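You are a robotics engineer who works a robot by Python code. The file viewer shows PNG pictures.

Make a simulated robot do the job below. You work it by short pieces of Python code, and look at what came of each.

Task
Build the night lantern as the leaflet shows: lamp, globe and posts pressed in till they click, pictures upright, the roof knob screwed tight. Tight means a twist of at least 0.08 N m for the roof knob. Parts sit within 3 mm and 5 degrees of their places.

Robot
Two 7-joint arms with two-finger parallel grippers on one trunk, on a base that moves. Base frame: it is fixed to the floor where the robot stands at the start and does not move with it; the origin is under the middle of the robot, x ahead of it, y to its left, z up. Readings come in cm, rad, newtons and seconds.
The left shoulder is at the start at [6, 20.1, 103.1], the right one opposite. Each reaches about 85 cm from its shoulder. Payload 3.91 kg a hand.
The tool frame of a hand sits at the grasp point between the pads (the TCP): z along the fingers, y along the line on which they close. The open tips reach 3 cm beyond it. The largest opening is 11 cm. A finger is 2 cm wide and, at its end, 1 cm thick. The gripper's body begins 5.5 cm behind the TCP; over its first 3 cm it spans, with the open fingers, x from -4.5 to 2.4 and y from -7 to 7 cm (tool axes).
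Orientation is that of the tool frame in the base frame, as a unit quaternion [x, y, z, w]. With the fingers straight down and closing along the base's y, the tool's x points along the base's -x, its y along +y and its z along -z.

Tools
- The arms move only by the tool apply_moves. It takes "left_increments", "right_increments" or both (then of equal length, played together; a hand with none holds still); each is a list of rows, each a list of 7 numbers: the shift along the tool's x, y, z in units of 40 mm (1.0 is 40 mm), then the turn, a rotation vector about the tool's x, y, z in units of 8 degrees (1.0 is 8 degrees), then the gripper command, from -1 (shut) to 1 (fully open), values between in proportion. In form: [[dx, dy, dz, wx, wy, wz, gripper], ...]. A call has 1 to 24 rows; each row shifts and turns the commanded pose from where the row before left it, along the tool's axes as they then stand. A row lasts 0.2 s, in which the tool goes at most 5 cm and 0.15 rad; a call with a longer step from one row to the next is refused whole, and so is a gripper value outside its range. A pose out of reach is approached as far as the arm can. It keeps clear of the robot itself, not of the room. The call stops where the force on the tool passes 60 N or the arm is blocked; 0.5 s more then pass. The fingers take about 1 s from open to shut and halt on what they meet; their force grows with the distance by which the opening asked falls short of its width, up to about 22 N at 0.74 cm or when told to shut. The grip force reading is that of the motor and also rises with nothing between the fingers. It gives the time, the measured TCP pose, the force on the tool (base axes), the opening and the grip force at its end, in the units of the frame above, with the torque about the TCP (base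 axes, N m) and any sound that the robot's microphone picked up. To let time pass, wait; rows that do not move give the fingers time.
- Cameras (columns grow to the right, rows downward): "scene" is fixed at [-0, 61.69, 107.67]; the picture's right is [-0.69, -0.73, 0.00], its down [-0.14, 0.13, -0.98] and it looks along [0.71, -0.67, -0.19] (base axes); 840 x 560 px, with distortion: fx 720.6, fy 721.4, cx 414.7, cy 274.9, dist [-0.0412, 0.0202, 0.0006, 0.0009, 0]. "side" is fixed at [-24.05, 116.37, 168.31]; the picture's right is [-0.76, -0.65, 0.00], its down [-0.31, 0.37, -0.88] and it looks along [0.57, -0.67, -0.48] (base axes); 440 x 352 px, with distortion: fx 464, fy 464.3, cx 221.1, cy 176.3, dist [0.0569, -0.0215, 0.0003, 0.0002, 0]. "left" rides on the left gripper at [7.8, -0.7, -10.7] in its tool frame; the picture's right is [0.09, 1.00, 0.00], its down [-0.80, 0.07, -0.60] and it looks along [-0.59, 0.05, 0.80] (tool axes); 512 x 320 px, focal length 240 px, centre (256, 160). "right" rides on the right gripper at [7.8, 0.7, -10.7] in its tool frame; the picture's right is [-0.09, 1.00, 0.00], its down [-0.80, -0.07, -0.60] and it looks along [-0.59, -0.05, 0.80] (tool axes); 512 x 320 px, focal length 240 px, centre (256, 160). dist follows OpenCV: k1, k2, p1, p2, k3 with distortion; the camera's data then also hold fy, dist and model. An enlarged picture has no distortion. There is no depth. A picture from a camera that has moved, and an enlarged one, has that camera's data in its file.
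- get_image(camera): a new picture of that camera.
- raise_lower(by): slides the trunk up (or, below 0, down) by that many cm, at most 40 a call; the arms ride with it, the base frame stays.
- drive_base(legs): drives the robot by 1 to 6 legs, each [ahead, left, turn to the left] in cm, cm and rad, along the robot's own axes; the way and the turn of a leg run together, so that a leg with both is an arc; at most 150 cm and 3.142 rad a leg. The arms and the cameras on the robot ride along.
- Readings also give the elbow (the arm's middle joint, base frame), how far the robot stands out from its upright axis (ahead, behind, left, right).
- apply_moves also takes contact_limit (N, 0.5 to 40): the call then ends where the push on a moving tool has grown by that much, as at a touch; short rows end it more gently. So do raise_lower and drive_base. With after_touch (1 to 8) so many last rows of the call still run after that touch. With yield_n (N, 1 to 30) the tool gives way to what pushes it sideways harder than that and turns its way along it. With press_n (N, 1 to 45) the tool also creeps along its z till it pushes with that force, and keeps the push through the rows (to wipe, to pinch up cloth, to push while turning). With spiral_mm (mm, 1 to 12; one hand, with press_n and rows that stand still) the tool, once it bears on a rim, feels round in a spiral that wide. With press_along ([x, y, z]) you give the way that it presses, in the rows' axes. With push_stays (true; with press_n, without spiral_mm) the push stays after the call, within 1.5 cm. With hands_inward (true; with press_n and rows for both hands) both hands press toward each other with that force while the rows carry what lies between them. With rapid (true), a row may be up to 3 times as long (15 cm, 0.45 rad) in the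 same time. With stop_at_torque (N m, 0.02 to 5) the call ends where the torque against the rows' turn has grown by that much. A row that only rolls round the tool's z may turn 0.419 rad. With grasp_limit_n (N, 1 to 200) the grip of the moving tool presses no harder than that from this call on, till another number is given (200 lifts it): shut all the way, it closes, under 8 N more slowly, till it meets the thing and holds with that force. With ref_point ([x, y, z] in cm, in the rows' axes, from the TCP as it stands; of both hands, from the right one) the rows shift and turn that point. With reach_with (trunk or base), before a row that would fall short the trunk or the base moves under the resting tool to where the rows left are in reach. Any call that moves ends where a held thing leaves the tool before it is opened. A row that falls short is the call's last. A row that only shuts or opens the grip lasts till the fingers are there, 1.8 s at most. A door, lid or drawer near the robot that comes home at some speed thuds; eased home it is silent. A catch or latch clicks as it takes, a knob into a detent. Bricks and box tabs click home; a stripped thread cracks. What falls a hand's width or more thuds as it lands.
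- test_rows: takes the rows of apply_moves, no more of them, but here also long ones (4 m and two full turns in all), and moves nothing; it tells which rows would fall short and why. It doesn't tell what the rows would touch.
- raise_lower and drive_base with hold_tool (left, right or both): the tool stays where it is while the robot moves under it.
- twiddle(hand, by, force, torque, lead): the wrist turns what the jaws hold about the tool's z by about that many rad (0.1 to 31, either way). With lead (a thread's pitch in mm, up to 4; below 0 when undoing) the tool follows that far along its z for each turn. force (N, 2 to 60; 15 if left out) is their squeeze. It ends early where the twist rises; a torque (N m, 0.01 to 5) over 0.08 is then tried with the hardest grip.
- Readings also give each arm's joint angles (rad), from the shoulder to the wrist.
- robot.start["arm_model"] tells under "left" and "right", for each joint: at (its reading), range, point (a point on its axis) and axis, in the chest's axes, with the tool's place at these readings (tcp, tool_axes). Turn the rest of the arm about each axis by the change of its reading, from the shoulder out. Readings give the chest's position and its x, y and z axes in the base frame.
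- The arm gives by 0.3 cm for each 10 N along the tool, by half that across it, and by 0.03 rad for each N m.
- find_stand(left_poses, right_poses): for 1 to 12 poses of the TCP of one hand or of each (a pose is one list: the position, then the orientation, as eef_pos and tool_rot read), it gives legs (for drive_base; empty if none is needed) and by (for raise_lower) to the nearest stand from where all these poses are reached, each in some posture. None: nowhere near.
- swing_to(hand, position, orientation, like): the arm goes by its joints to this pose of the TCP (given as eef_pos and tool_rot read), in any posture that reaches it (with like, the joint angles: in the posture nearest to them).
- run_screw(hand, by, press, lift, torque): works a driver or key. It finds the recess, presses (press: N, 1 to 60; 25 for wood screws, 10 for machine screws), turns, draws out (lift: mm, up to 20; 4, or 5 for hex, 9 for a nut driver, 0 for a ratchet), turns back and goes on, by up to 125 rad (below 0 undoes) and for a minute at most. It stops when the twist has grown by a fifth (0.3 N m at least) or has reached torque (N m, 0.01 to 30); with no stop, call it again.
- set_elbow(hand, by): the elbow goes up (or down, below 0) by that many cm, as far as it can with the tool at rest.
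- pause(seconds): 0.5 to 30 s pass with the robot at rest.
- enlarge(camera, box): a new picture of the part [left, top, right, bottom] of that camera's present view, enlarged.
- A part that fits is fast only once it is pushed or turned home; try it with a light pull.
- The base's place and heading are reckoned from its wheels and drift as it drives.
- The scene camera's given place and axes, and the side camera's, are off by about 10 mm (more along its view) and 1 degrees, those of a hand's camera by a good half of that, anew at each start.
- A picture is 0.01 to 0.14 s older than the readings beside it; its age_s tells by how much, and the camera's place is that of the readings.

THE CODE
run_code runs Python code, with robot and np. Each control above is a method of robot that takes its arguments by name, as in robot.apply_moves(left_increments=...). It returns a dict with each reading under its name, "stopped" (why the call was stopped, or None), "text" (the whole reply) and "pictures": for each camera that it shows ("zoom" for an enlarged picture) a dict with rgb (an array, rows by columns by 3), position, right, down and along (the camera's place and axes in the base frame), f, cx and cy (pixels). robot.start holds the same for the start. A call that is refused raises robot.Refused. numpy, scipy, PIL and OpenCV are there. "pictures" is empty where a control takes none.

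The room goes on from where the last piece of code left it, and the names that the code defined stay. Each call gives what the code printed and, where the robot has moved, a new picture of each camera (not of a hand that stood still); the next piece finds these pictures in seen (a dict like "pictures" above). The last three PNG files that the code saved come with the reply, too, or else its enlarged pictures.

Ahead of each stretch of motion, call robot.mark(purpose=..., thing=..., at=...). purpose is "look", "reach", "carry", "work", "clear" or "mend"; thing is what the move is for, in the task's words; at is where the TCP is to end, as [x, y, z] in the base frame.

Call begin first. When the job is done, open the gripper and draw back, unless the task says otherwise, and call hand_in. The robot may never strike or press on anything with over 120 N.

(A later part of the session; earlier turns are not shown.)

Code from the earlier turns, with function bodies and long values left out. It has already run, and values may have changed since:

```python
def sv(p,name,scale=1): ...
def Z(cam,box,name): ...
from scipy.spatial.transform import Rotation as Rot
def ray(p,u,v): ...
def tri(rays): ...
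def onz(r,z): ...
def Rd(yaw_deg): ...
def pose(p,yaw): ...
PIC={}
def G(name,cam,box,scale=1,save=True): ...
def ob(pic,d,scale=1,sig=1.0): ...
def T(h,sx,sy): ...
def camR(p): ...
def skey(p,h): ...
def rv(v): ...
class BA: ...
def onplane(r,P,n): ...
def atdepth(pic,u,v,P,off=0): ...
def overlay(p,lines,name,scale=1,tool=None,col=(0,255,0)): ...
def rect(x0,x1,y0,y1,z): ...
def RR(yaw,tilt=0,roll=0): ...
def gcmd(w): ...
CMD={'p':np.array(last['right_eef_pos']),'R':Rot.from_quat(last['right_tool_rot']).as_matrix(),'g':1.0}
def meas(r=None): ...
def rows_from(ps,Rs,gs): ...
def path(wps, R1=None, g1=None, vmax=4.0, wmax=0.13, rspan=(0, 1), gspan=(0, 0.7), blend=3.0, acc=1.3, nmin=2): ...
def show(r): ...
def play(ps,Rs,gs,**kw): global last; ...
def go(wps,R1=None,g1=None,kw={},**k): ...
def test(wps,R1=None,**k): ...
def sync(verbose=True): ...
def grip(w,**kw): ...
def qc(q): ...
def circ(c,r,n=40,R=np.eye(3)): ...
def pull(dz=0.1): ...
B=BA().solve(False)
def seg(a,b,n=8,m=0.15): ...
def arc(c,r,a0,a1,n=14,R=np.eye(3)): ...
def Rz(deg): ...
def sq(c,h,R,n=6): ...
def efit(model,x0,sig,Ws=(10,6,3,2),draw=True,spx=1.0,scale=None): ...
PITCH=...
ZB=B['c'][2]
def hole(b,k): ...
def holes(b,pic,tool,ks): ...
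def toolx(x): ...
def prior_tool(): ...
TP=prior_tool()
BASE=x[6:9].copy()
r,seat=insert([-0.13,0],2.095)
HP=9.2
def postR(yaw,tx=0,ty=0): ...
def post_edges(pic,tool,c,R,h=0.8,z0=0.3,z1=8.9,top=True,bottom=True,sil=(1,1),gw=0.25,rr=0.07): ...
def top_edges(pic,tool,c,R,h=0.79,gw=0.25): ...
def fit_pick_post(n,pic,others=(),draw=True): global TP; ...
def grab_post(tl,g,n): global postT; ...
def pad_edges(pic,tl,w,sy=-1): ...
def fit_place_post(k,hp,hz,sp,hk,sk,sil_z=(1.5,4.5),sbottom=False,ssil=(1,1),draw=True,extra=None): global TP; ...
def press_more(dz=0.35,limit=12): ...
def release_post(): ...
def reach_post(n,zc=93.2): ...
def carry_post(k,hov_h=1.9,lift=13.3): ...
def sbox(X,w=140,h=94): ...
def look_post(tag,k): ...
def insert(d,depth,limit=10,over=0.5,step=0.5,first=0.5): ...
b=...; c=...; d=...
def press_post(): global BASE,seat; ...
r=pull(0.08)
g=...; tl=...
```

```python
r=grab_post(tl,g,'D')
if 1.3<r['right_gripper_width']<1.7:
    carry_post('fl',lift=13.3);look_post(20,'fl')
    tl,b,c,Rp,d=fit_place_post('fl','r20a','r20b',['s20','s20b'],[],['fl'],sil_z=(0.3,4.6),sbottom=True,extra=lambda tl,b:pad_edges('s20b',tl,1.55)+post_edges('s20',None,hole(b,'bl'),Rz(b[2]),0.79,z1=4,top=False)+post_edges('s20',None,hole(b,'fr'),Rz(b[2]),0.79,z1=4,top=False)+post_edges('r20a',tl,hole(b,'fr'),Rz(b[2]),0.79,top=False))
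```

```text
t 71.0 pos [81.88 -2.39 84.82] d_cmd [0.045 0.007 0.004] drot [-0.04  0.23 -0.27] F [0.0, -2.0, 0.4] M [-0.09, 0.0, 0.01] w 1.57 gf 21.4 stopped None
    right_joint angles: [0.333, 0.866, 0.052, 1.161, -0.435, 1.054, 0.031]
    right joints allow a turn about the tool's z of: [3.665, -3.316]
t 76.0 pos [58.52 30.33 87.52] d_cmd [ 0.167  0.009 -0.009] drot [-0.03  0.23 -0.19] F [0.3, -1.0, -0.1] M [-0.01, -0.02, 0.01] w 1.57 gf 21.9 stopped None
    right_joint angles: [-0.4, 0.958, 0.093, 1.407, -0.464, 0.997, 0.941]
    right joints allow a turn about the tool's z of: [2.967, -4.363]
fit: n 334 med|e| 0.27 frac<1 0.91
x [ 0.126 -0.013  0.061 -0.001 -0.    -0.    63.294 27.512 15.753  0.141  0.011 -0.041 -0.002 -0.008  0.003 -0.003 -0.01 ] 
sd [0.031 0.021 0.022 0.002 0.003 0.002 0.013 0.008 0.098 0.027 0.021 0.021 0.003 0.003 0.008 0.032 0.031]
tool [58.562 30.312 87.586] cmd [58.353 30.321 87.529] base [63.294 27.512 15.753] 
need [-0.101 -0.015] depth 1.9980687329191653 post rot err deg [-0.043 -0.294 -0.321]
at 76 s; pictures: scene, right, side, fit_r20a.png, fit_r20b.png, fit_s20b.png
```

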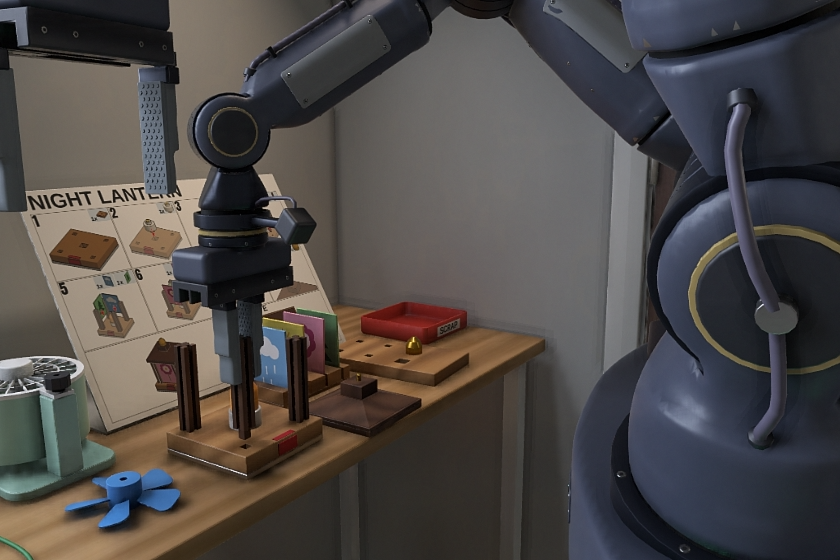

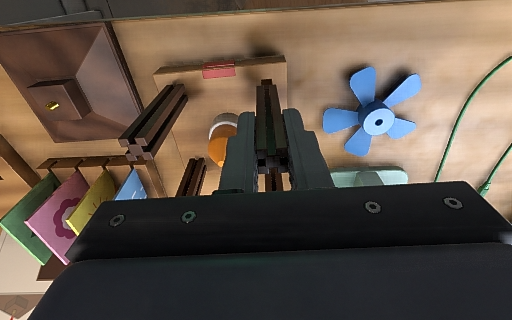

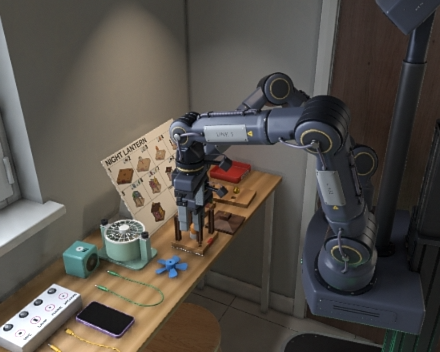

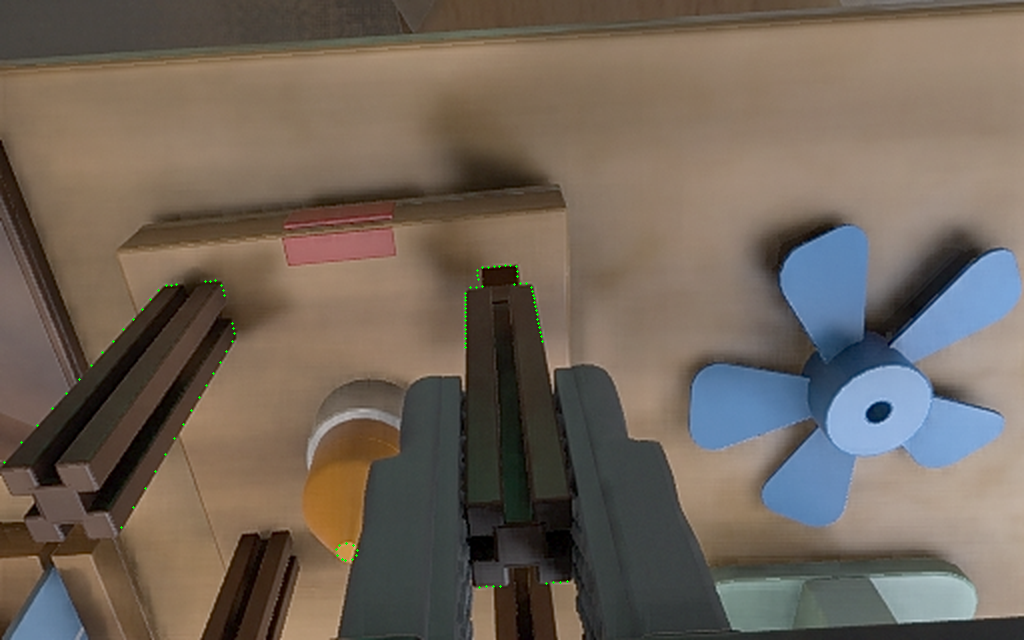

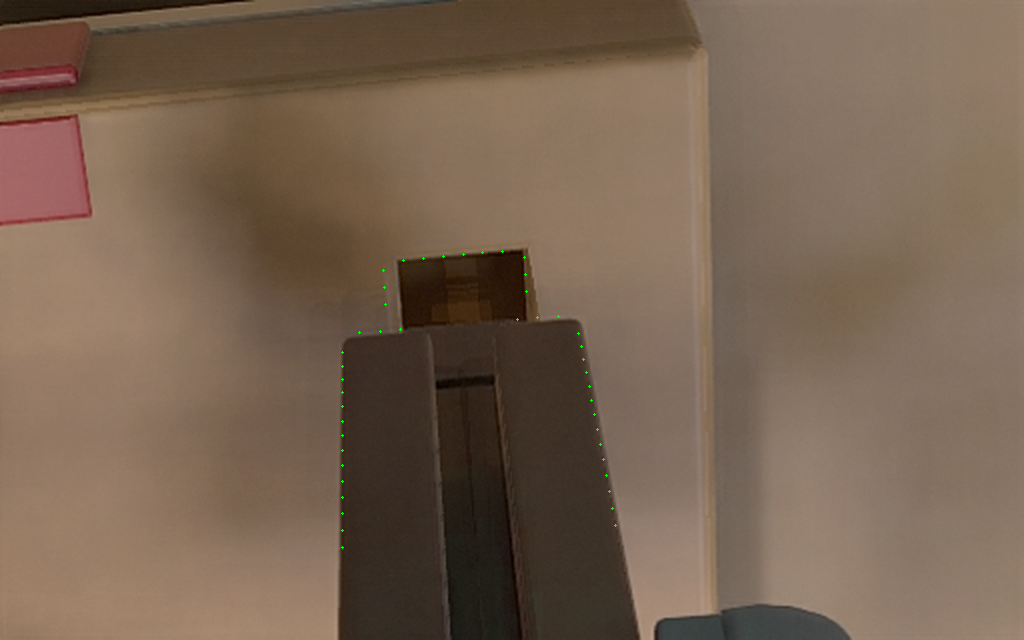

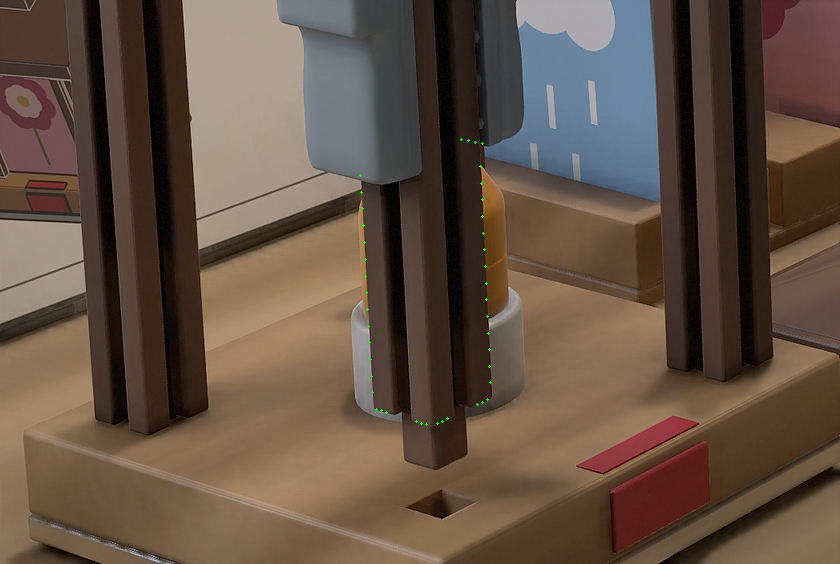

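```python
d=d+np.array([-0.01,0.035,0])
r=press_post()
G('s21','scene',[160,315,340,485])
```

```text
t 77.4 pos [58.39 30.31 86.61] d_cmd [-0.061 -0.022  1.622] drot [-0.13  0.1  -0.19] F [-0.8, -0.1, 1.1] M [-0.03, -0.08, 0.0] w 1.57 gf 21.9 stopped stopped in row 5 (right hand): the force on the tool changed by as much as was asked; the commanded pose now lies on the row's line, as far along as the tool got
    right_joint angles: [-0.389, 0.977, 0.106, 1.408, -0.487, 0.981, 0.96]
    right joints allow a turn about the tool's z of: [2.967, -4.363]
    stopped in row 5 (right hand): the force on the tool changed by as much as was asked; the commanded pose now lies on the row's line, as far along as the tool got
seat [58.451 30.332 85.588] cmd now [58.451 30.332 86.61 ]
at 77 s; pictures: scene, right, side, s21.png
```

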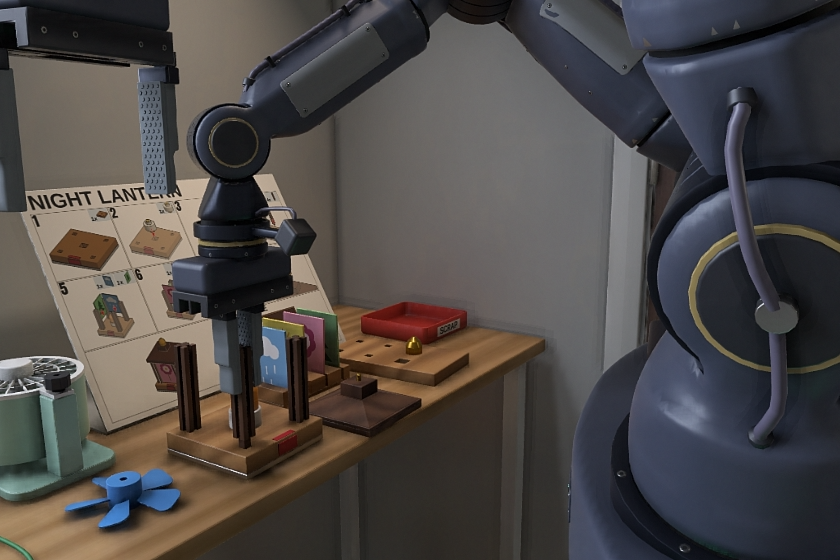

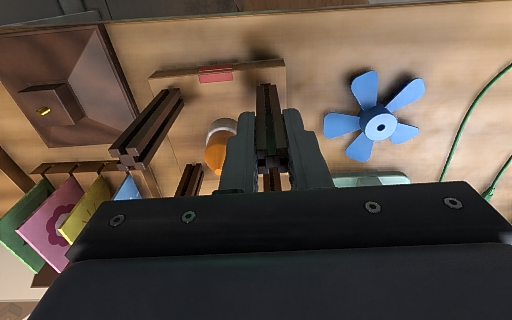

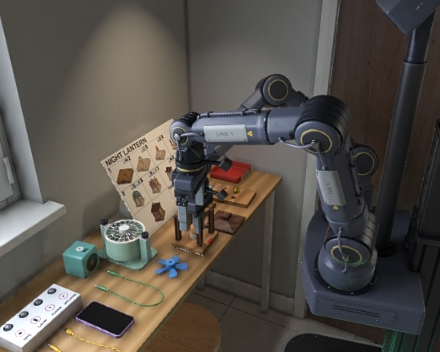

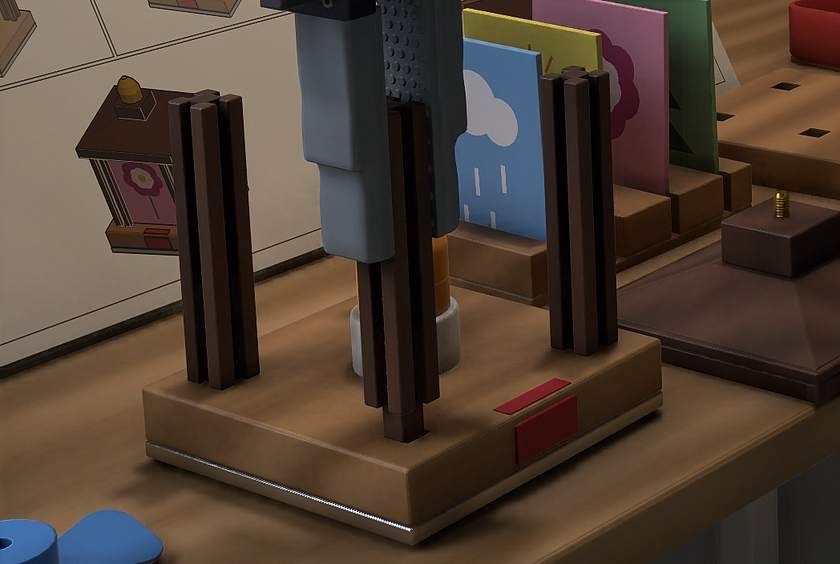

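```python
p=G('s21z','scene',sbox(hole(BASE,'fl')+[0,0,0.7],60,40),save=False)
a=(255*(p['rgb']/255.)**0.6).astype(np.uint8);sv(a,'a.png')
look_post(22,'fl')
tl,b,c,Rp,d=fit_place_post('fl','r22a','r22b',['s22','s22b'],[],[],sil_z=(0.3,4.6),sbottom=True,extra=lambda tl,b:pad_edges('s22b',tl,1.55)+post_edges('s22',None,hole(b,'bl'),Rz(b[2]),0.79,z1=4,top=False)+post_edges('s22',None,hole(b,'fr'),Rz(b[2]),0.79,z1=4,top=False)+post_edges('r22a',tl,hole(b,'fr'),Rz(b[2]),0.79,top=False),draw=False)
sv((255*(PIC['r22b']['rgb']/255.)**0.6).astype(np.uint8),'b.png',2)
```

```text
fit: n 304 med|e| 0.25 frac<1 0.92
x [ 0.059  0.094  0.053 -0.001  0.    -0.    63.327 27.497 15.837  0.132  0.005 -0.032 -0.002 -0.008  0.001 -0.001 -0.004] 
sd [0.034 0.022 0.024 0.002 0.003 0.002 0.016 0.009 0.111 0.027 0.021 0.022 0.003 0.003 0.008 0.032 0.029]
tool [58.48  30.415 86.663] cmd [58.451 30.332 86.61 ] base [63.327 27.497 15.837] 
need [-0.005 -0.121] depth 1.0664828211531159 post rot err deg [-0.145 -0.332 -0.495]
at 77 s; pictures: a.png, b.png
```

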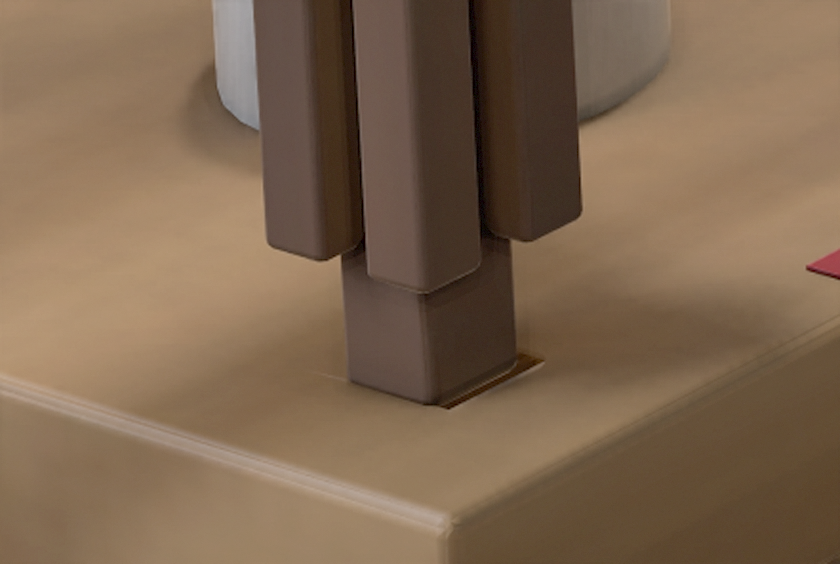

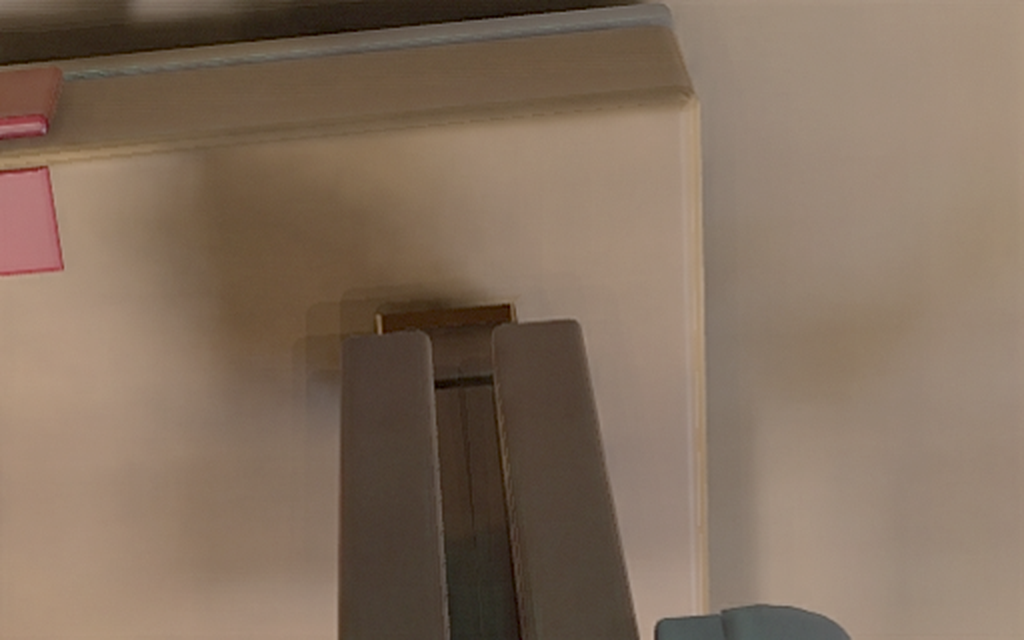

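```python
BASE=b.copy();CMD['p']=tl[0].copy();d=np.array([-0.005,-0.13,0])
robot.mark(purpose='mend',thing='post',at=(CMD['p']+d+[0,0,0.12]).tolist())
dep=c[2]-ZB
play([CMD['p']+d*0.5+[0,0,0.12],CMD['p']+d+[0,0,0.12]],[CMD['R']]*2,[-1.0]*2)
robot.mark(purpose='work',thing='post',at=(CMD['p']-[0,0,dep+0.12]).tolist())
r,seat=insert([0,0],dep+0.12,first=0.25,step=0.3,limit=8,over=0.6)
if 'snap' in r['text']:
    if r['stopped']: CMD['p']=seat.copy();r=pull(0.14)
    else: r=pull(seat[2]+0.02-CMD['p'][2])
G('s23','scene',[160,315,340,485])
```

```text
t 77.9 pos [58.45 30.32 86.66] d_cmd [-0.025  0.035 -0.123] drot [-0.03  0.23 -0.19] F [0.4, 0.6, 0.0] M [0.03, 0.01, 0.0] w 1.57 gf 22.2 stopped None
    right_joint angles: [-0.387, 0.974, 0.106, 1.414, -0.487, 0.979, 0.958]
    right joints allow a turn about the tool's z of: [2.967, -4.363]
t 79.8 pos [58.37 30.33 85.65] d_cmd [-0.105  0.045  0.653] drot [ 0.08  0.24 -0.19] F [-2.2, 2.0, -0.8] M [0.07, 0.04, 0.07] w 1.57 gf 22.5 stopped stopped in row 7 (right hand): the force on the tool changed by as much as was asked; the commanded pose now lies on the row's line, as far along as the tool got
    right_joint angles: [-0.384, 0.991, 0.099, 1.419, -0.49, 0.955, 0.958]
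    right joints allow a turn about the tool's z of: [2.967, -4.363]
    heard: snap
    stopped in row 7 (right hand): the force on the tool changed by as much as was asked; the commanded pose now lies on the row's line, as far along as the tool got
seat [58.475 30.285 85.597] cmd now [58.475 30.285 85.65 ]
t 80.4 pos [58.37 30.31 85.65] d_cmd [-0.105  0.025 -0.087] drot [-0.06  0.45  0.03] F [-1.2, 1.1, -3.1] M [0.09, 0.03, 0.05] w 1.57 gf 22.0 stopped None
    right_mean force: [-2.34, 1.91, -2.49]
    right_joint angles: [-0.382, 0.99, 0.101, 1.419, -0.49, 0.955, 0.958]
    right joints allow a turn about the tool's z of: [2.967, -4.363]
at 80 s; pictures: scene, right, side, s23.png
```

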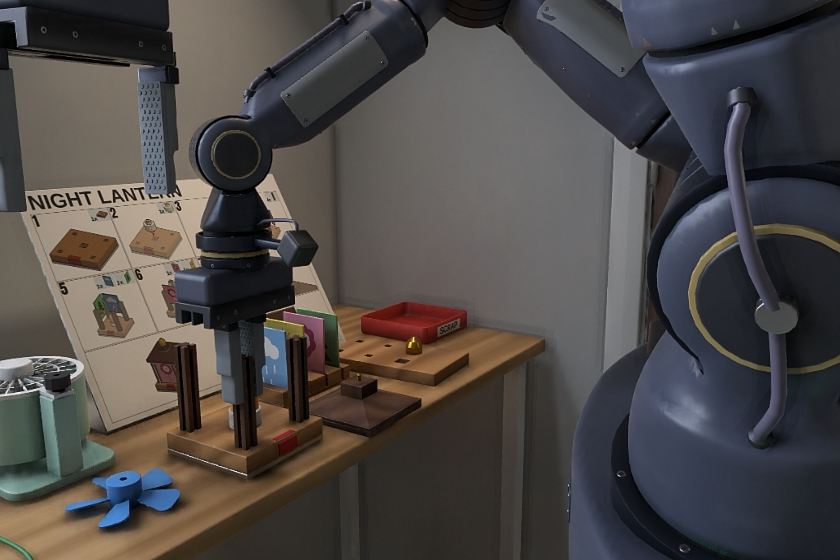

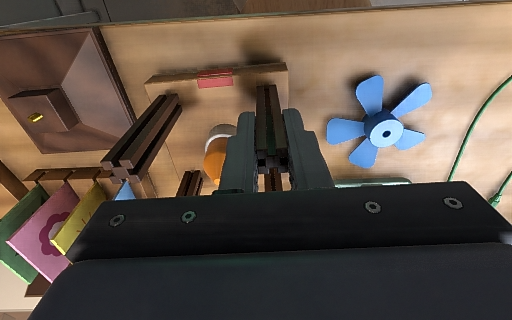

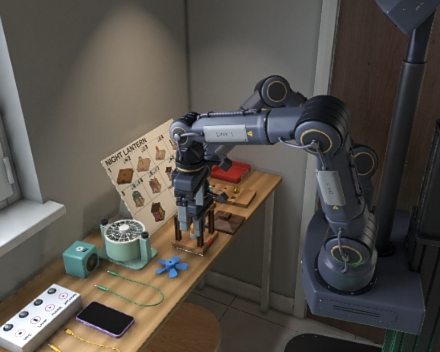

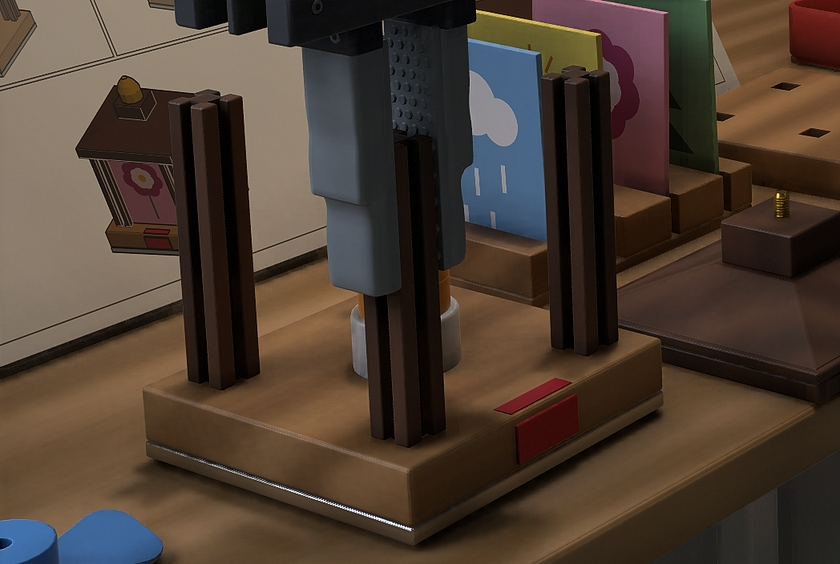

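```python
def paneR(yaw,lean,pitch=0): return Rz(yaw)@rv([lean,pitch,0])
def pane_top_edges(pic,tool,top,R,W,Tk,H,which):
    P=lambda x,y,z:np.array(top)+R@[x,y,z];w=W/2;t=Tk/2;out=[]
    E={'top+':(P(-w,t,0),P(w,t,0)),'top-':(P(-w,-t,0),P(w,-t,0)),'f+':(P(-w,t,0),P(-w,t,-H)),'f-':(P(-w,-t,0),P(-w,-t,-H)),'b+':(P(w,t,0),P(w,t,-H)),'b-':(P(w,-t,0),P(w,-t,-H)),
       'bot+':(P(-w,t,-H),P(w,t,-H)),'bot-':(P(-w,-t,-H),P(w,-t,-H)),'fe':(P(-w,-t,0),P(-w,t,0)),'be':(P(w,-t,0),P(w,t,0)),'fb':(P(-w,-t,-H),P(-w,t,-H))}
    for k in which:
        f0,f1=0.05,0.95
        if isinstance(k,tuple): k,f0,f1=k
        a,b_=E[k];n=2 if k in('fe','be','fb') else 12
        out.append((pic,tool,seg(a+(b_-a)*f0,a+(b_-a)*f1,n,0.3 if n==2 else 0)))
    return out
PANE={}
bb=onz(B.ray(PIC['sPanes'],118,109),84.45)
for n,f,bk in [('blue',B['b_f'],bb),('yellow',B['y_f'],B['y_b']),('pink',B['p_f'],B['p_b']),('green',B['g_f'],B['g_b'])]:
    def model(x):
        R=paneR(x[3],x[4]);a=(x[:3],R,x[5],x[6],6.5)
        m=pane_top_edges('sPanes',None,*a,['top+','top-','f-','f+',('b+',0.02,0.9 if n=='blue' else 0.15)])
        m+=pane_top_edges('r1panes',None,*a,['top+','top-','fe']+(['be'] if n!='blue' else [])+(['f-'] if n in('green','pink') else ['f+']))
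        if n in('green','pink'): m+=pane_top_edges('r2b',None,*a,['f+',('top+',.05,.4),'fe'])
        return m
    x,sd=efit(model,[*((f+bk)/2),13.8,0,7.05,0.3],[.1,.1,.05,1,.03,.1,.05],Ws=(10,5,3,2),draw=(n=='blue'));PANE[n]=x;print(n,x,sd)
```

```text
fit: n 98 med|e| 0.21 frac<1 1.0
blue [73.966 18.519 84.424 13.772 -0.038  7.005  0.295] [0.021 0.011 0.009 0.263 0.004 0.039 0.014]
fit: n 100 med|e| 0.15 frac<1 0.99
yellow [74.722 15.414 84.426 13.663 -0.035  7.025  0.296] [0.019 0.012 0.009 0.271 0.005 0.036 0.015]
fit: n 124 med|e| 0.6 frac<1 0.59
pink [75.61  11.739 84.48  13.859 -0.002  7.091  0.143] [0.021 0.012 0.011 0.304 0.005 0.035 0.023]
fit: n 125 med|e| 0.23 frac<1 0.98
green [76.248  9.218 84.419 13.796 -0.039  7.05   0.287] [0.017 0.009 0.008 0.244 0.004 0.032 0.014]
at 80 s; pictures: fit_sPanes.png, fit_r1panes.png
```

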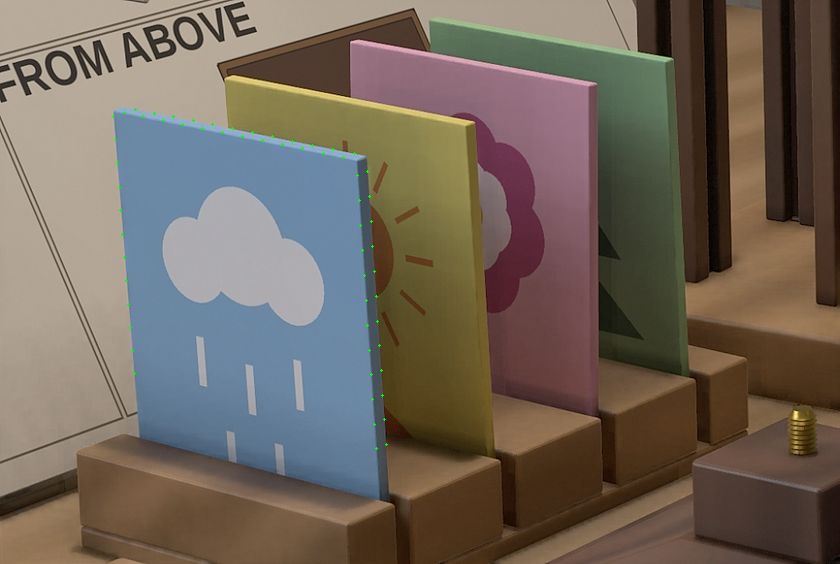

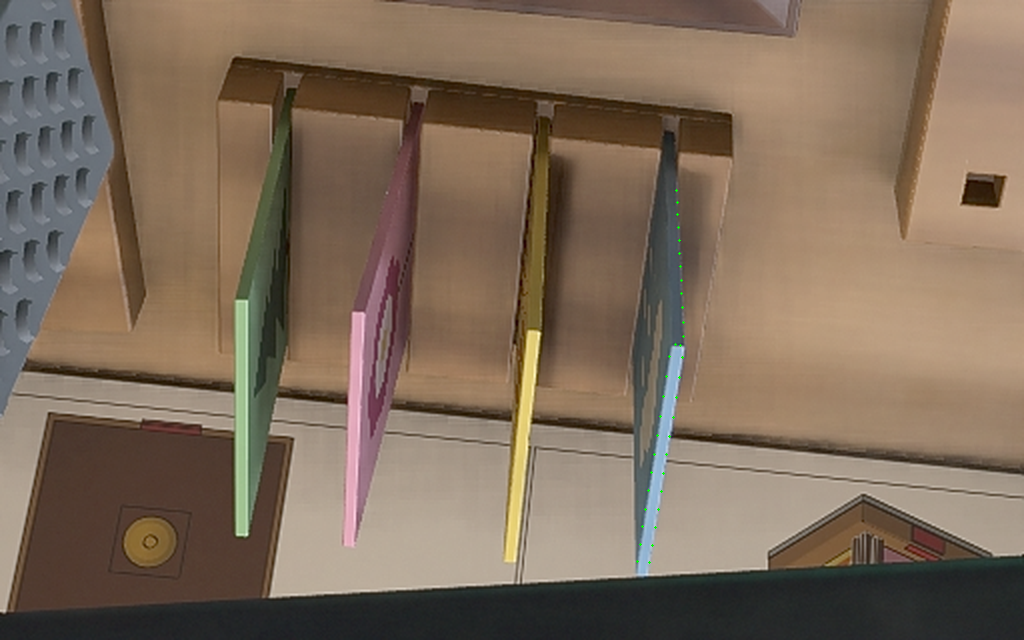

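```python
YR=13.75
PANE['pink'][:7]=[*((B['p_f']+B['p_b'])/2),13.8,0.038,7.03,0.3];PANE['pink'][2]=84.425
def slot(n):
    x=PANE[n];return x[:3]+paneR(YR,x[4])@[0,0,-8.1]
def reach_pane(n,zc=93.0,R=None):
    s=slot(n);t=np.array([s[0],s[1],84.85])
    robot.mark(purpose='reach',thing=dict(blue='cloud',green='tree',pink='flower',yellow='sun')[n]+' picture',at=t.tolist())
    p0=CMD['p'].copy()
    go([[p0[0],p0[1],zc],[t[0],t[1],zc-1],t],RR(YR),gcmd(2.0),rspan=(0.2,0.8),gspan=(0.25,0.6),blend=2.2)
release_post();reach_pane('blue',93.3)
G('r24a','right',[170,40,370,190],2);G('s24','scene',[215,300,355,394])
```

```text
t 81.2 pos [58.53 30.29 85.74] d_cmd [0.055 0.005 0.003] drot [-0.18  0.44 -0.08] F [0.3, 0.1, 0.4] M [-0.01, 0.04, -0.03] w 3.16 gf 0.1 stopped None
    right_mean force: [-0.8, 1.21, -1.52]
    right_joint angles: [-0.382, 0.99, 0.101, 1.417, -0.489, 0.958, 0.956]
    right joints allow a turn about the tool's z of: [2.967, -4.363]
t 83.9 pos [74.15 18.02 84.78] d_cmd [ 0.11  -0.199 -0.07 ] drot [-0.03  0.23 -0.31] F [-0.2, -0.6, -0.2] M [-0.01, 0.05, 0.02] w 1.98 gf 0.1 stopped None
    right_joint angles: [-0.04, 0.974, 0.07, 1.227, -0.476, 1.028, 0.562]
    right joints allow a turn about the tool's z of: [3.142, -3.84]
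at 84 s; pictures: scene, right, side, r24a.png, s24.png
```

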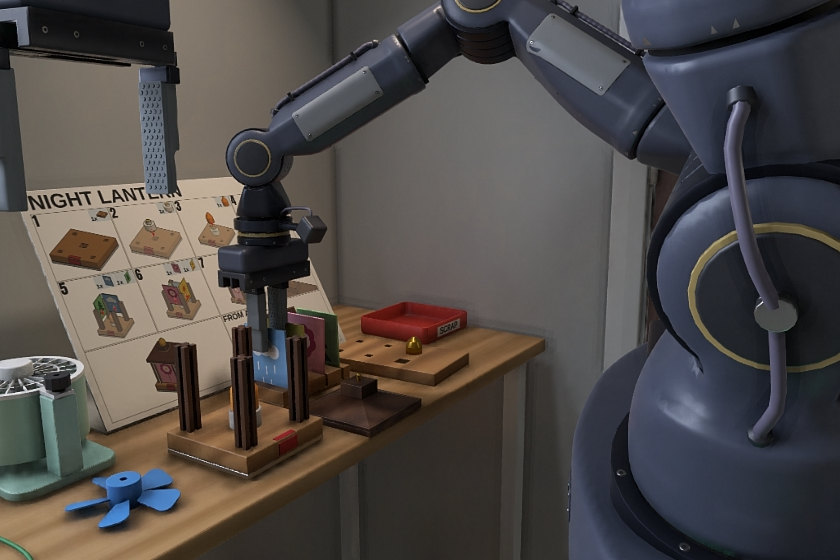

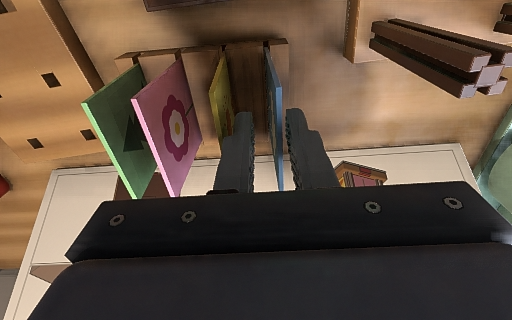

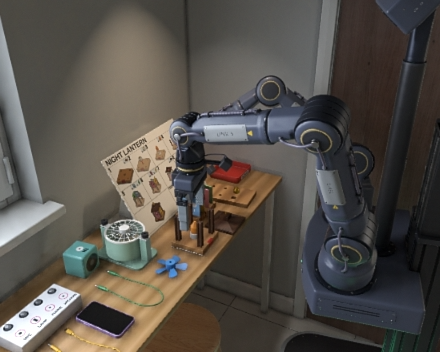

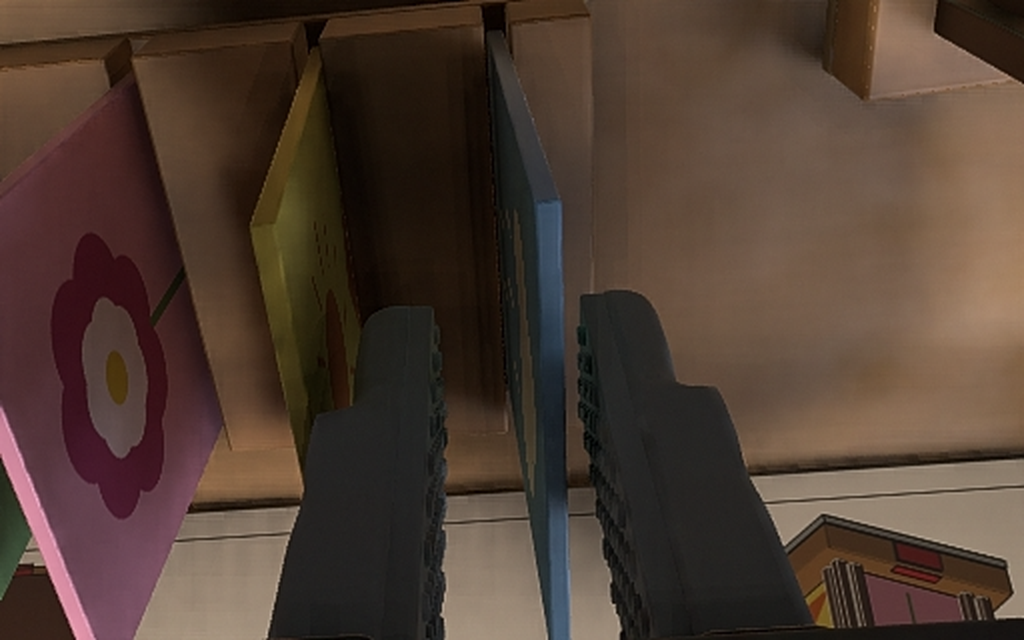

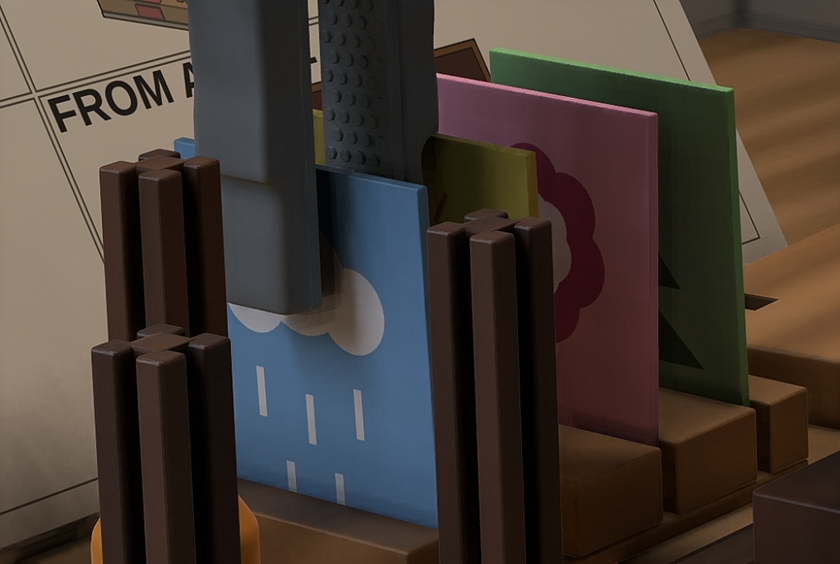

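```python
def fit_pick_pane(n,pic,others=(),draw=True):
    global TP
    TP=prior_tool()
    def model(x):
        tl=toolx(x);m=[]
        for k in (n,)+tuple(others):
            q=PANE[k];m+=pane_top_edges(pic,tl,q[:3],paneR(q[3],q[4]),7.02,0.295,6.5,['top+','top-','fe','f+','f-'] if k==n else [('top+',.05,.45),('top-',.05,.45),'fe','f+','f-'])
        return m
    x,sd=efit(model,[0]*6,[.15,.15,.08]+[.002]*3,Ws=(14,6,3,2),draw=draw)
    tl=toolx(x);s=slot(n)
    print(x,sd,'tool',tl[0],'cmd',CMD['p'],'slot-tool (tool axes)',tl[1].T@(s-tl[0]),'rot err',np.degrees(Rot.from_matrix(tl[1]@RR(YR).T).as_rotvec()))
    return tl,s
tl,s=fit_pick_pane('blue','r24a',('yellow',))
```

```text
fit: n 97 med|e| 0.26 frac<1 0.91
[-0.114 -0.105 -0.133 -0.    -0.001  0.001] [0.016 0.007 0.038 0.002 0.002 0.002] tool [73.981 18.015 84.682] cmd [74.04  18.219 84.85 ] slot-tool (tool axes) [-0.132  0.186  8.351] rot err [-0.048  0.181 -0.276]
at 84 s; pictures: fit_r24a.png
```

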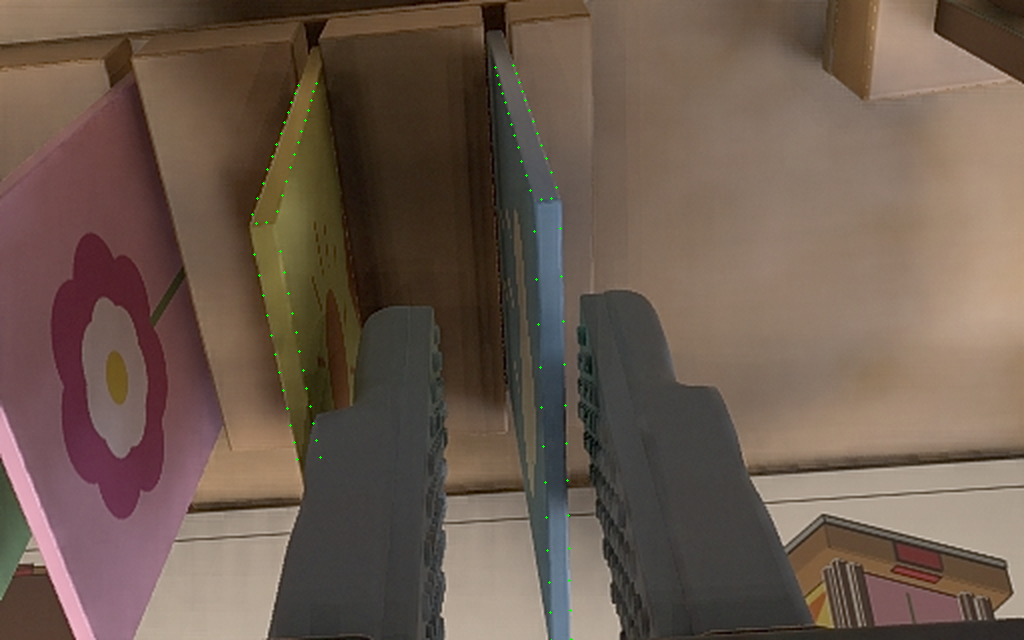

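```python
def cur_yaw():
    R=CMD['R'];return np.degrees(np.arctan2(-R[1,0],-R[0,0]))
def path4(wps,g1=None,gspan=(0.2,0.7),vmax=4.0,wmax=0.14,blend=2.2,acc=1.3):
    k=vmax/np.degrees(wmax);y0=cur_yaw();Rres=Rz(-y0)@CMD['R']
    P=[np.array([*CMD['p'],y0*k])]+[np.array([*w[:3],w[3]*k],float) for w in wps];pts=[P[0]]
    for i in range(1,len(P)-1):
        a,b_,c_=P[i-1],P[i],P[i+1];la=np.linalg.norm(b_-a);lc=np.linalg.norm(c_-b_)
        s=b_+(a-b_)/la*min(blend,la*0.8 if i==1 else la/2);e=b_+(c_-b_)/lc*min(blend*(1+2*abs(c_[3]-b_[3])/lc),lc*0.8 if i==len(P)-2 else lc/2)
        for t in np.linspace(0,1,12): pts.append((1-t)**2*s+2*t*(1-t)*b_+t*t*e)
    pts.append(P[-1]);pts=np.array(pts);sl=np.r_[0,np.cumsum(np.linalg.norm(np.diff(pts,axis=0),axis=1)+1e-9)];Lt=sl[-1]
    for n in range(2,80):
        kk=np.arange(1,n+1);ramp=max(1,min(n/2,vmax/acc));v=np.minimum(np.minimum((kk-0.3)/ramp,(n+0.7-kk)/ramp),1);f=np.cumsum(v)/v.sum()
        if (np.diff(np.r_[0,f])*Lt).max()<=vmax: break
    Q=np.array([[np.interp(x*Lt,sl,pts[:,j]) for j in range(4)] for x in f])
    g0=CMD['g'];g1=g0 if g1 is None else g1
    return list(Q[:,:3]),[Rz(q/k)@Rres for q in Q[:,3]],[g0+(g1-g0)*float(np.clip((x-gspan[0])/(gspan[1]-gspan[0]),0,1)) for x in f]
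SIDE={'back':(1,0),'front':(-1,0),'left':(0,1),'right':(0,-1)}
def side_c(b,sd): return np.array([b[0],b[1],ZB])+Rz(b[2])@[SIDE[sd][0]*PITCH/2,SIDE[sd][1]*PITCH/2,0]
HPANE=9.05
def grab_pane(tl,s):
    global paneT
    CMD['p']=tl[0].copy();t=np.array([s[0],s[1],CMD['p'][2]])
    r=play([t,t],[CMD['R']]*2,[gcmd(1.6),-1.0])
    paneT=np.array([0,0,t[2]-84.43])  # top centre in tool frame
    return r
def carry_pane(sd,name,hov_h=0.7,dry=False):
    yaw=BASE[2]+(90 if sd in('back','front') else 0)+0.15
    c=side_c(BASE,sd);hz=ZB+HP+hov_h+HPANE+paneT[2];p0=CMD['p'].copy();y0=cur_yaw()
    pl=path4([[p0[0],p0[1],hz+1.2,y0],[c[0],c[1],hz+1.2,yaw],[c[0],c[1],hz,yaw]])
    t=robot.test_rows(right_increments=rows_from(*pl)[:24])['text'];print(len(pl[0]),t)
    if dry or 'every row' not in t: return
    robot.mark(purpose='carry',thing=name+' picture',at=[c[0],c[1],ZB+HPANE+paneT[2]])
    return play(*pl)
r=grab_pane(tl,s)
if r['right_gripper_width']<0.5:
    carry_pane('back','cloud')
    G('r25a','right',[150,0,390,190],2);G('r25b','right',[215,20,300,130],2);G('s25','scene',sbox(side_c(BASE,'back')+[0,0,12.5],170,114))
```

```text
t 84.7 pos [74.05 18.25 84.81] d_cmd [0.01  0.031 0.128] drot [ 0.06  0.47 -0.31] F [0.3, 0.5, 0.4] M [0.02, 0.0, 0.01] w 0.24 gf 22.2 stopped None
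    right_joint angles: [-0.044, 0.979, 0.07, 1.215, -0.475, 1.035, 0.562]
    right joints allow a turn about the tool's z of: [3.142, -3.84]
18 every row is in reach
t 88.8 pos [67.2  28.67 96.94] d_cmd [0.041 0.086 0.145] drot [-0.09  0.07 -0.46] F [-0.6, 0.3, -0.3] M [0.03, -0.02, 0.02] w 0.25 gf 21.9 stopped None
    right_joint angles: [-0.18, 0.948, 0.405, 1.077, -0.654, 1.382, -0.742]
    right joints allow a turn about the tool's z of: [4.363, -2.443]
at 89 s; pictures: scene, right, side, r25a.png, r25b.png, s25.png
```

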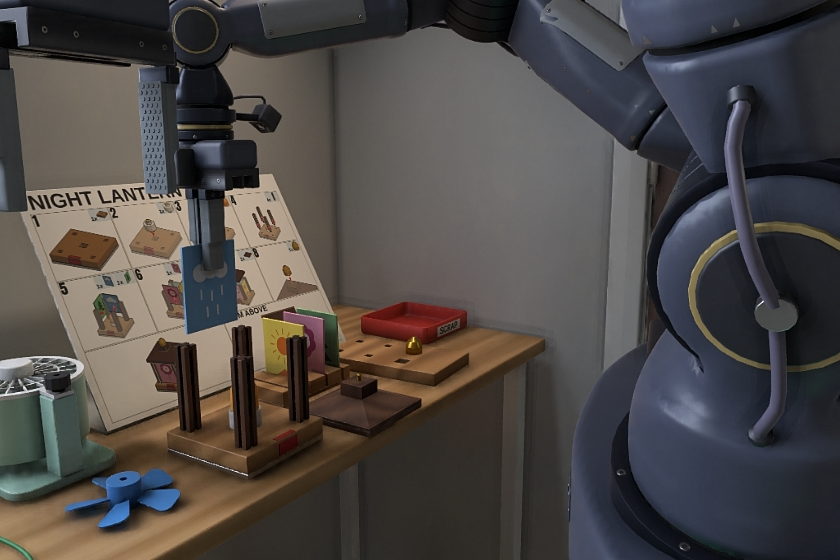

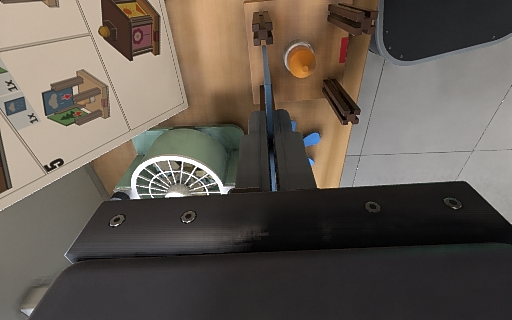

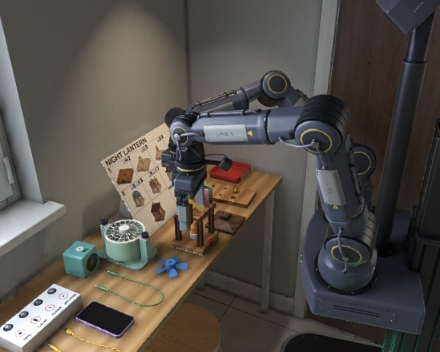

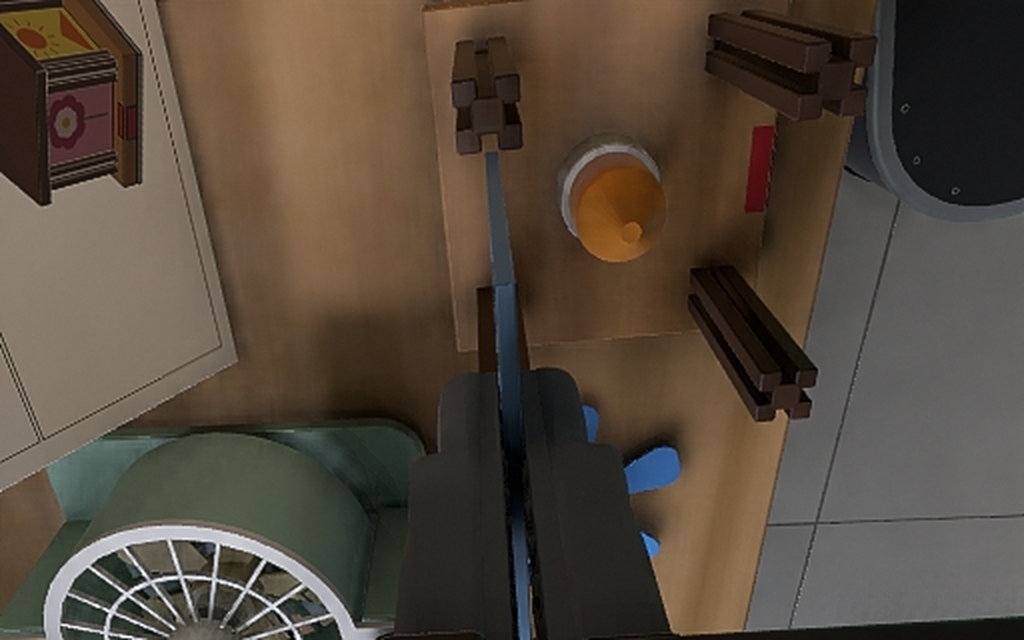

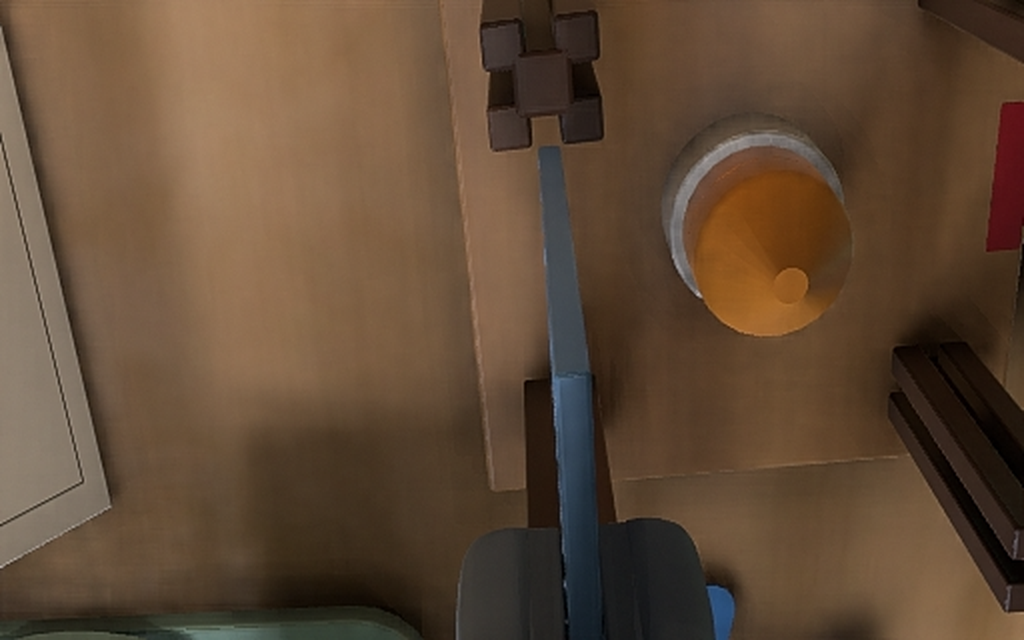

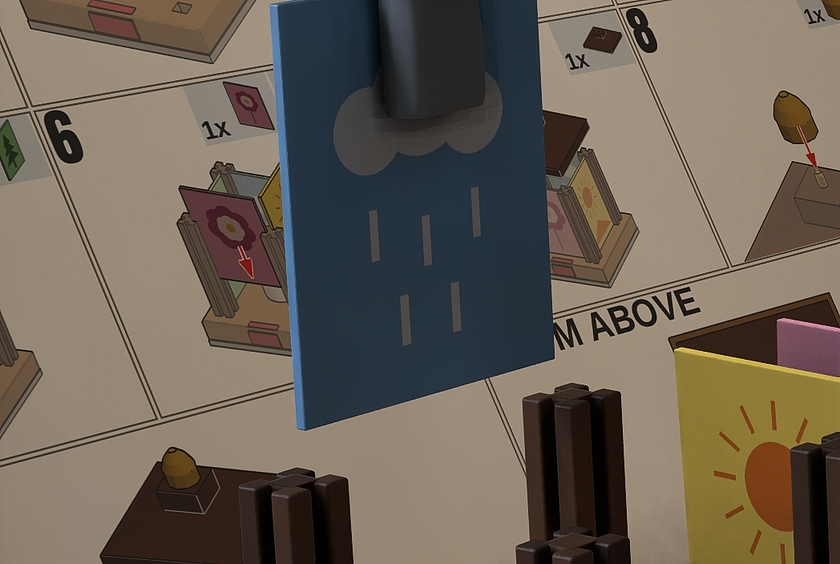

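```python
def post_top_full(pic,tool,c,R,h=0.79,gw=0.22,inner=True,far_only=False):
    cam,_=B.cam(PIC[pic],tool=tool);c=np.array(c,float);v=R.T@(cam-c-R@[0,0,HP]);out=[]
    P=lambda x,y:c+R@[x,y,HP]
    for s in(-1,1):
        for a,b_ in((-h,-gw),(gw,h)):
            if s*v[0]<h: out.append(seg(P(s*h,a),P(s*h,b_),4,0.22))
            if s*v[1]<h: out.append(seg(P(a,s*h),P(b_,s*h),4,0.22))
    return [(pic,tool,e) for e in out]
def look_pane(tag,sd):
    c=side_c(BASE,sd)
    G('r%sa'%tag,'right',[140,0,400,165],save=False);G('r%sb'%tag,'right',[222,8,307,61],save=False)
    G('s%s'%tag,'scene',sbox(c+[0,0,14.5],190,127),save=False);G('s%sb'%tag,'scene',sbox(c+[0,0,9.5],140,94),save=False);G('s%sc'%tag,'scene',[165,375,325,482],save=False)
ENDS={'back':('br','bl'),'front':('fr','fl'),'left':('fl','bl'),'right':('fr','br')}
PW,PH=7.02,9.05
def fit_place_pane(tag,sd,hposts,sposts,sedges,draw=True,Ws=(14,7,3,2),bottoms=('bl','fl','fr')):
    global TP
    TP=prior_tool();ra,rb,s1,s2,s3='r%sa'%tag,'r%sb'%tag,'s%s'%tag,'s%sb'%tag,'s%sc'%tag
    def parts(x):
        tl=toolx(x);b=x[6:9];Rp=tl[1]@np.diag([-1,1,-1.])@rv(x[12:15]);top=tl[0]+tl[1]@(paneT+x[9:12])
        return tl,b,top,Rp,PW+x[15],PH+x[16]
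    def model(x):
        tl,b,top,Rp,W,H=parts(x);Rb=Rz(b[2]);m=[]
        near=ENDS[sd][0]
        m+=post_top_full(rb,tl,hole(b,near),Rb)
        for k in hposts: m+=post_top_full(ra,tl,hole(b,k),Rb)
        for k in sposts: m+=post_top_full(s2,None,hole(b,k),Rb)+post_edges(s2,None,hole(b,k),Rb,0.79,z0=7.6,z1=9.0,top=False,bottom=False)
        for k in bottoms: m+=post_edges(s3,None,hole(b,k),Rb,0.79,z0=.3,z1=2,top=False)
        m+=pane_top_edges(ra,tl,top,Rp,W,0.295,H,['f+','f-',('top+',.03,.25),('top-',.03,.25),'fe','fb'])
        m+=pane_top_edges(rb,tl,top,Rp,W,0.295,H,[('f+',.75,.98),('f-',.75,.98),'fb'])
        for s in(s1,s2): m+=pane_top_edges(s,None,top,Rp,W,0.295,H,sedges)
        return m
    x,sd_=efit(model,[0]*6+list(BASE)+[0]*8,[.15,.15,.1]+[.003]*3+[.07,.07,.3]+[.15,.03,.1,.005,.012,.004]+[SW,SW*2],Ws=Ws,draw=draw)
    tl,b,top,Rp,W,H=parts(x);bot=top+Rp@[0,0,-H];tgt=side_c(b,sd);d=tgt-bot
    Rt=Rz(b[2]+(90 if sd in('back','front') else 0));err=Rot.from_matrix(Rp@Rt.T).as_rotvec()
    print('x',x,'\nsd',sd_);print('tool',tl[0],'cmd',CMD['p'],'base',b,'W,H',W,H,'\nneed',d[:2],'(along,across)',(Rt.T@d)[:2],'gap',bot[2]-ZB-HP,'rot err deg (lean,pitch,yaw)',np.degrees(Rt.T@err))
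    return tl,b,bot,err,d
SW=0.08
look_pane(26,'back')
tl,b,bot,err,d=fit_place_pane(26,'back',['br','fr','fl'],['br','bl'],['bot+','f+','b-','b+',('top-',.03,.3),('top-',.75,.97)])
```

```text
fit: n 468 med|e| 0.26 frac<1 0.88
x [-0.039  0.1    0.105  0.002  0.001  0.    63.304 27.477 16.061  0.046 -0.008  0.039  0.002 -0.004 -0.001  0.017 -0.12 ] 
sd [0.027 0.025 0.039 0.002 0.002 0.002 0.015 0.008 0.04  0.028 0.012 0.039 0.001 0.003 0.003 0.025 0.014]
tool [67.14  28.727 96.972] cmd [67.159 28.584 96.795] base [63.304 27.477 16.061] W,H 7.037110028484997 8.930147514590738 
need [ 0.021 -0.139] (along,across) [-0.14   0.019] gap 0.9584419666502022 rot err deg (lean,pitch,yaw) [ 0.244 -0.295 -0.563]
at 89 s; pictures: fit_s26b.png, fit_s26c.png, fit_s26.png
```

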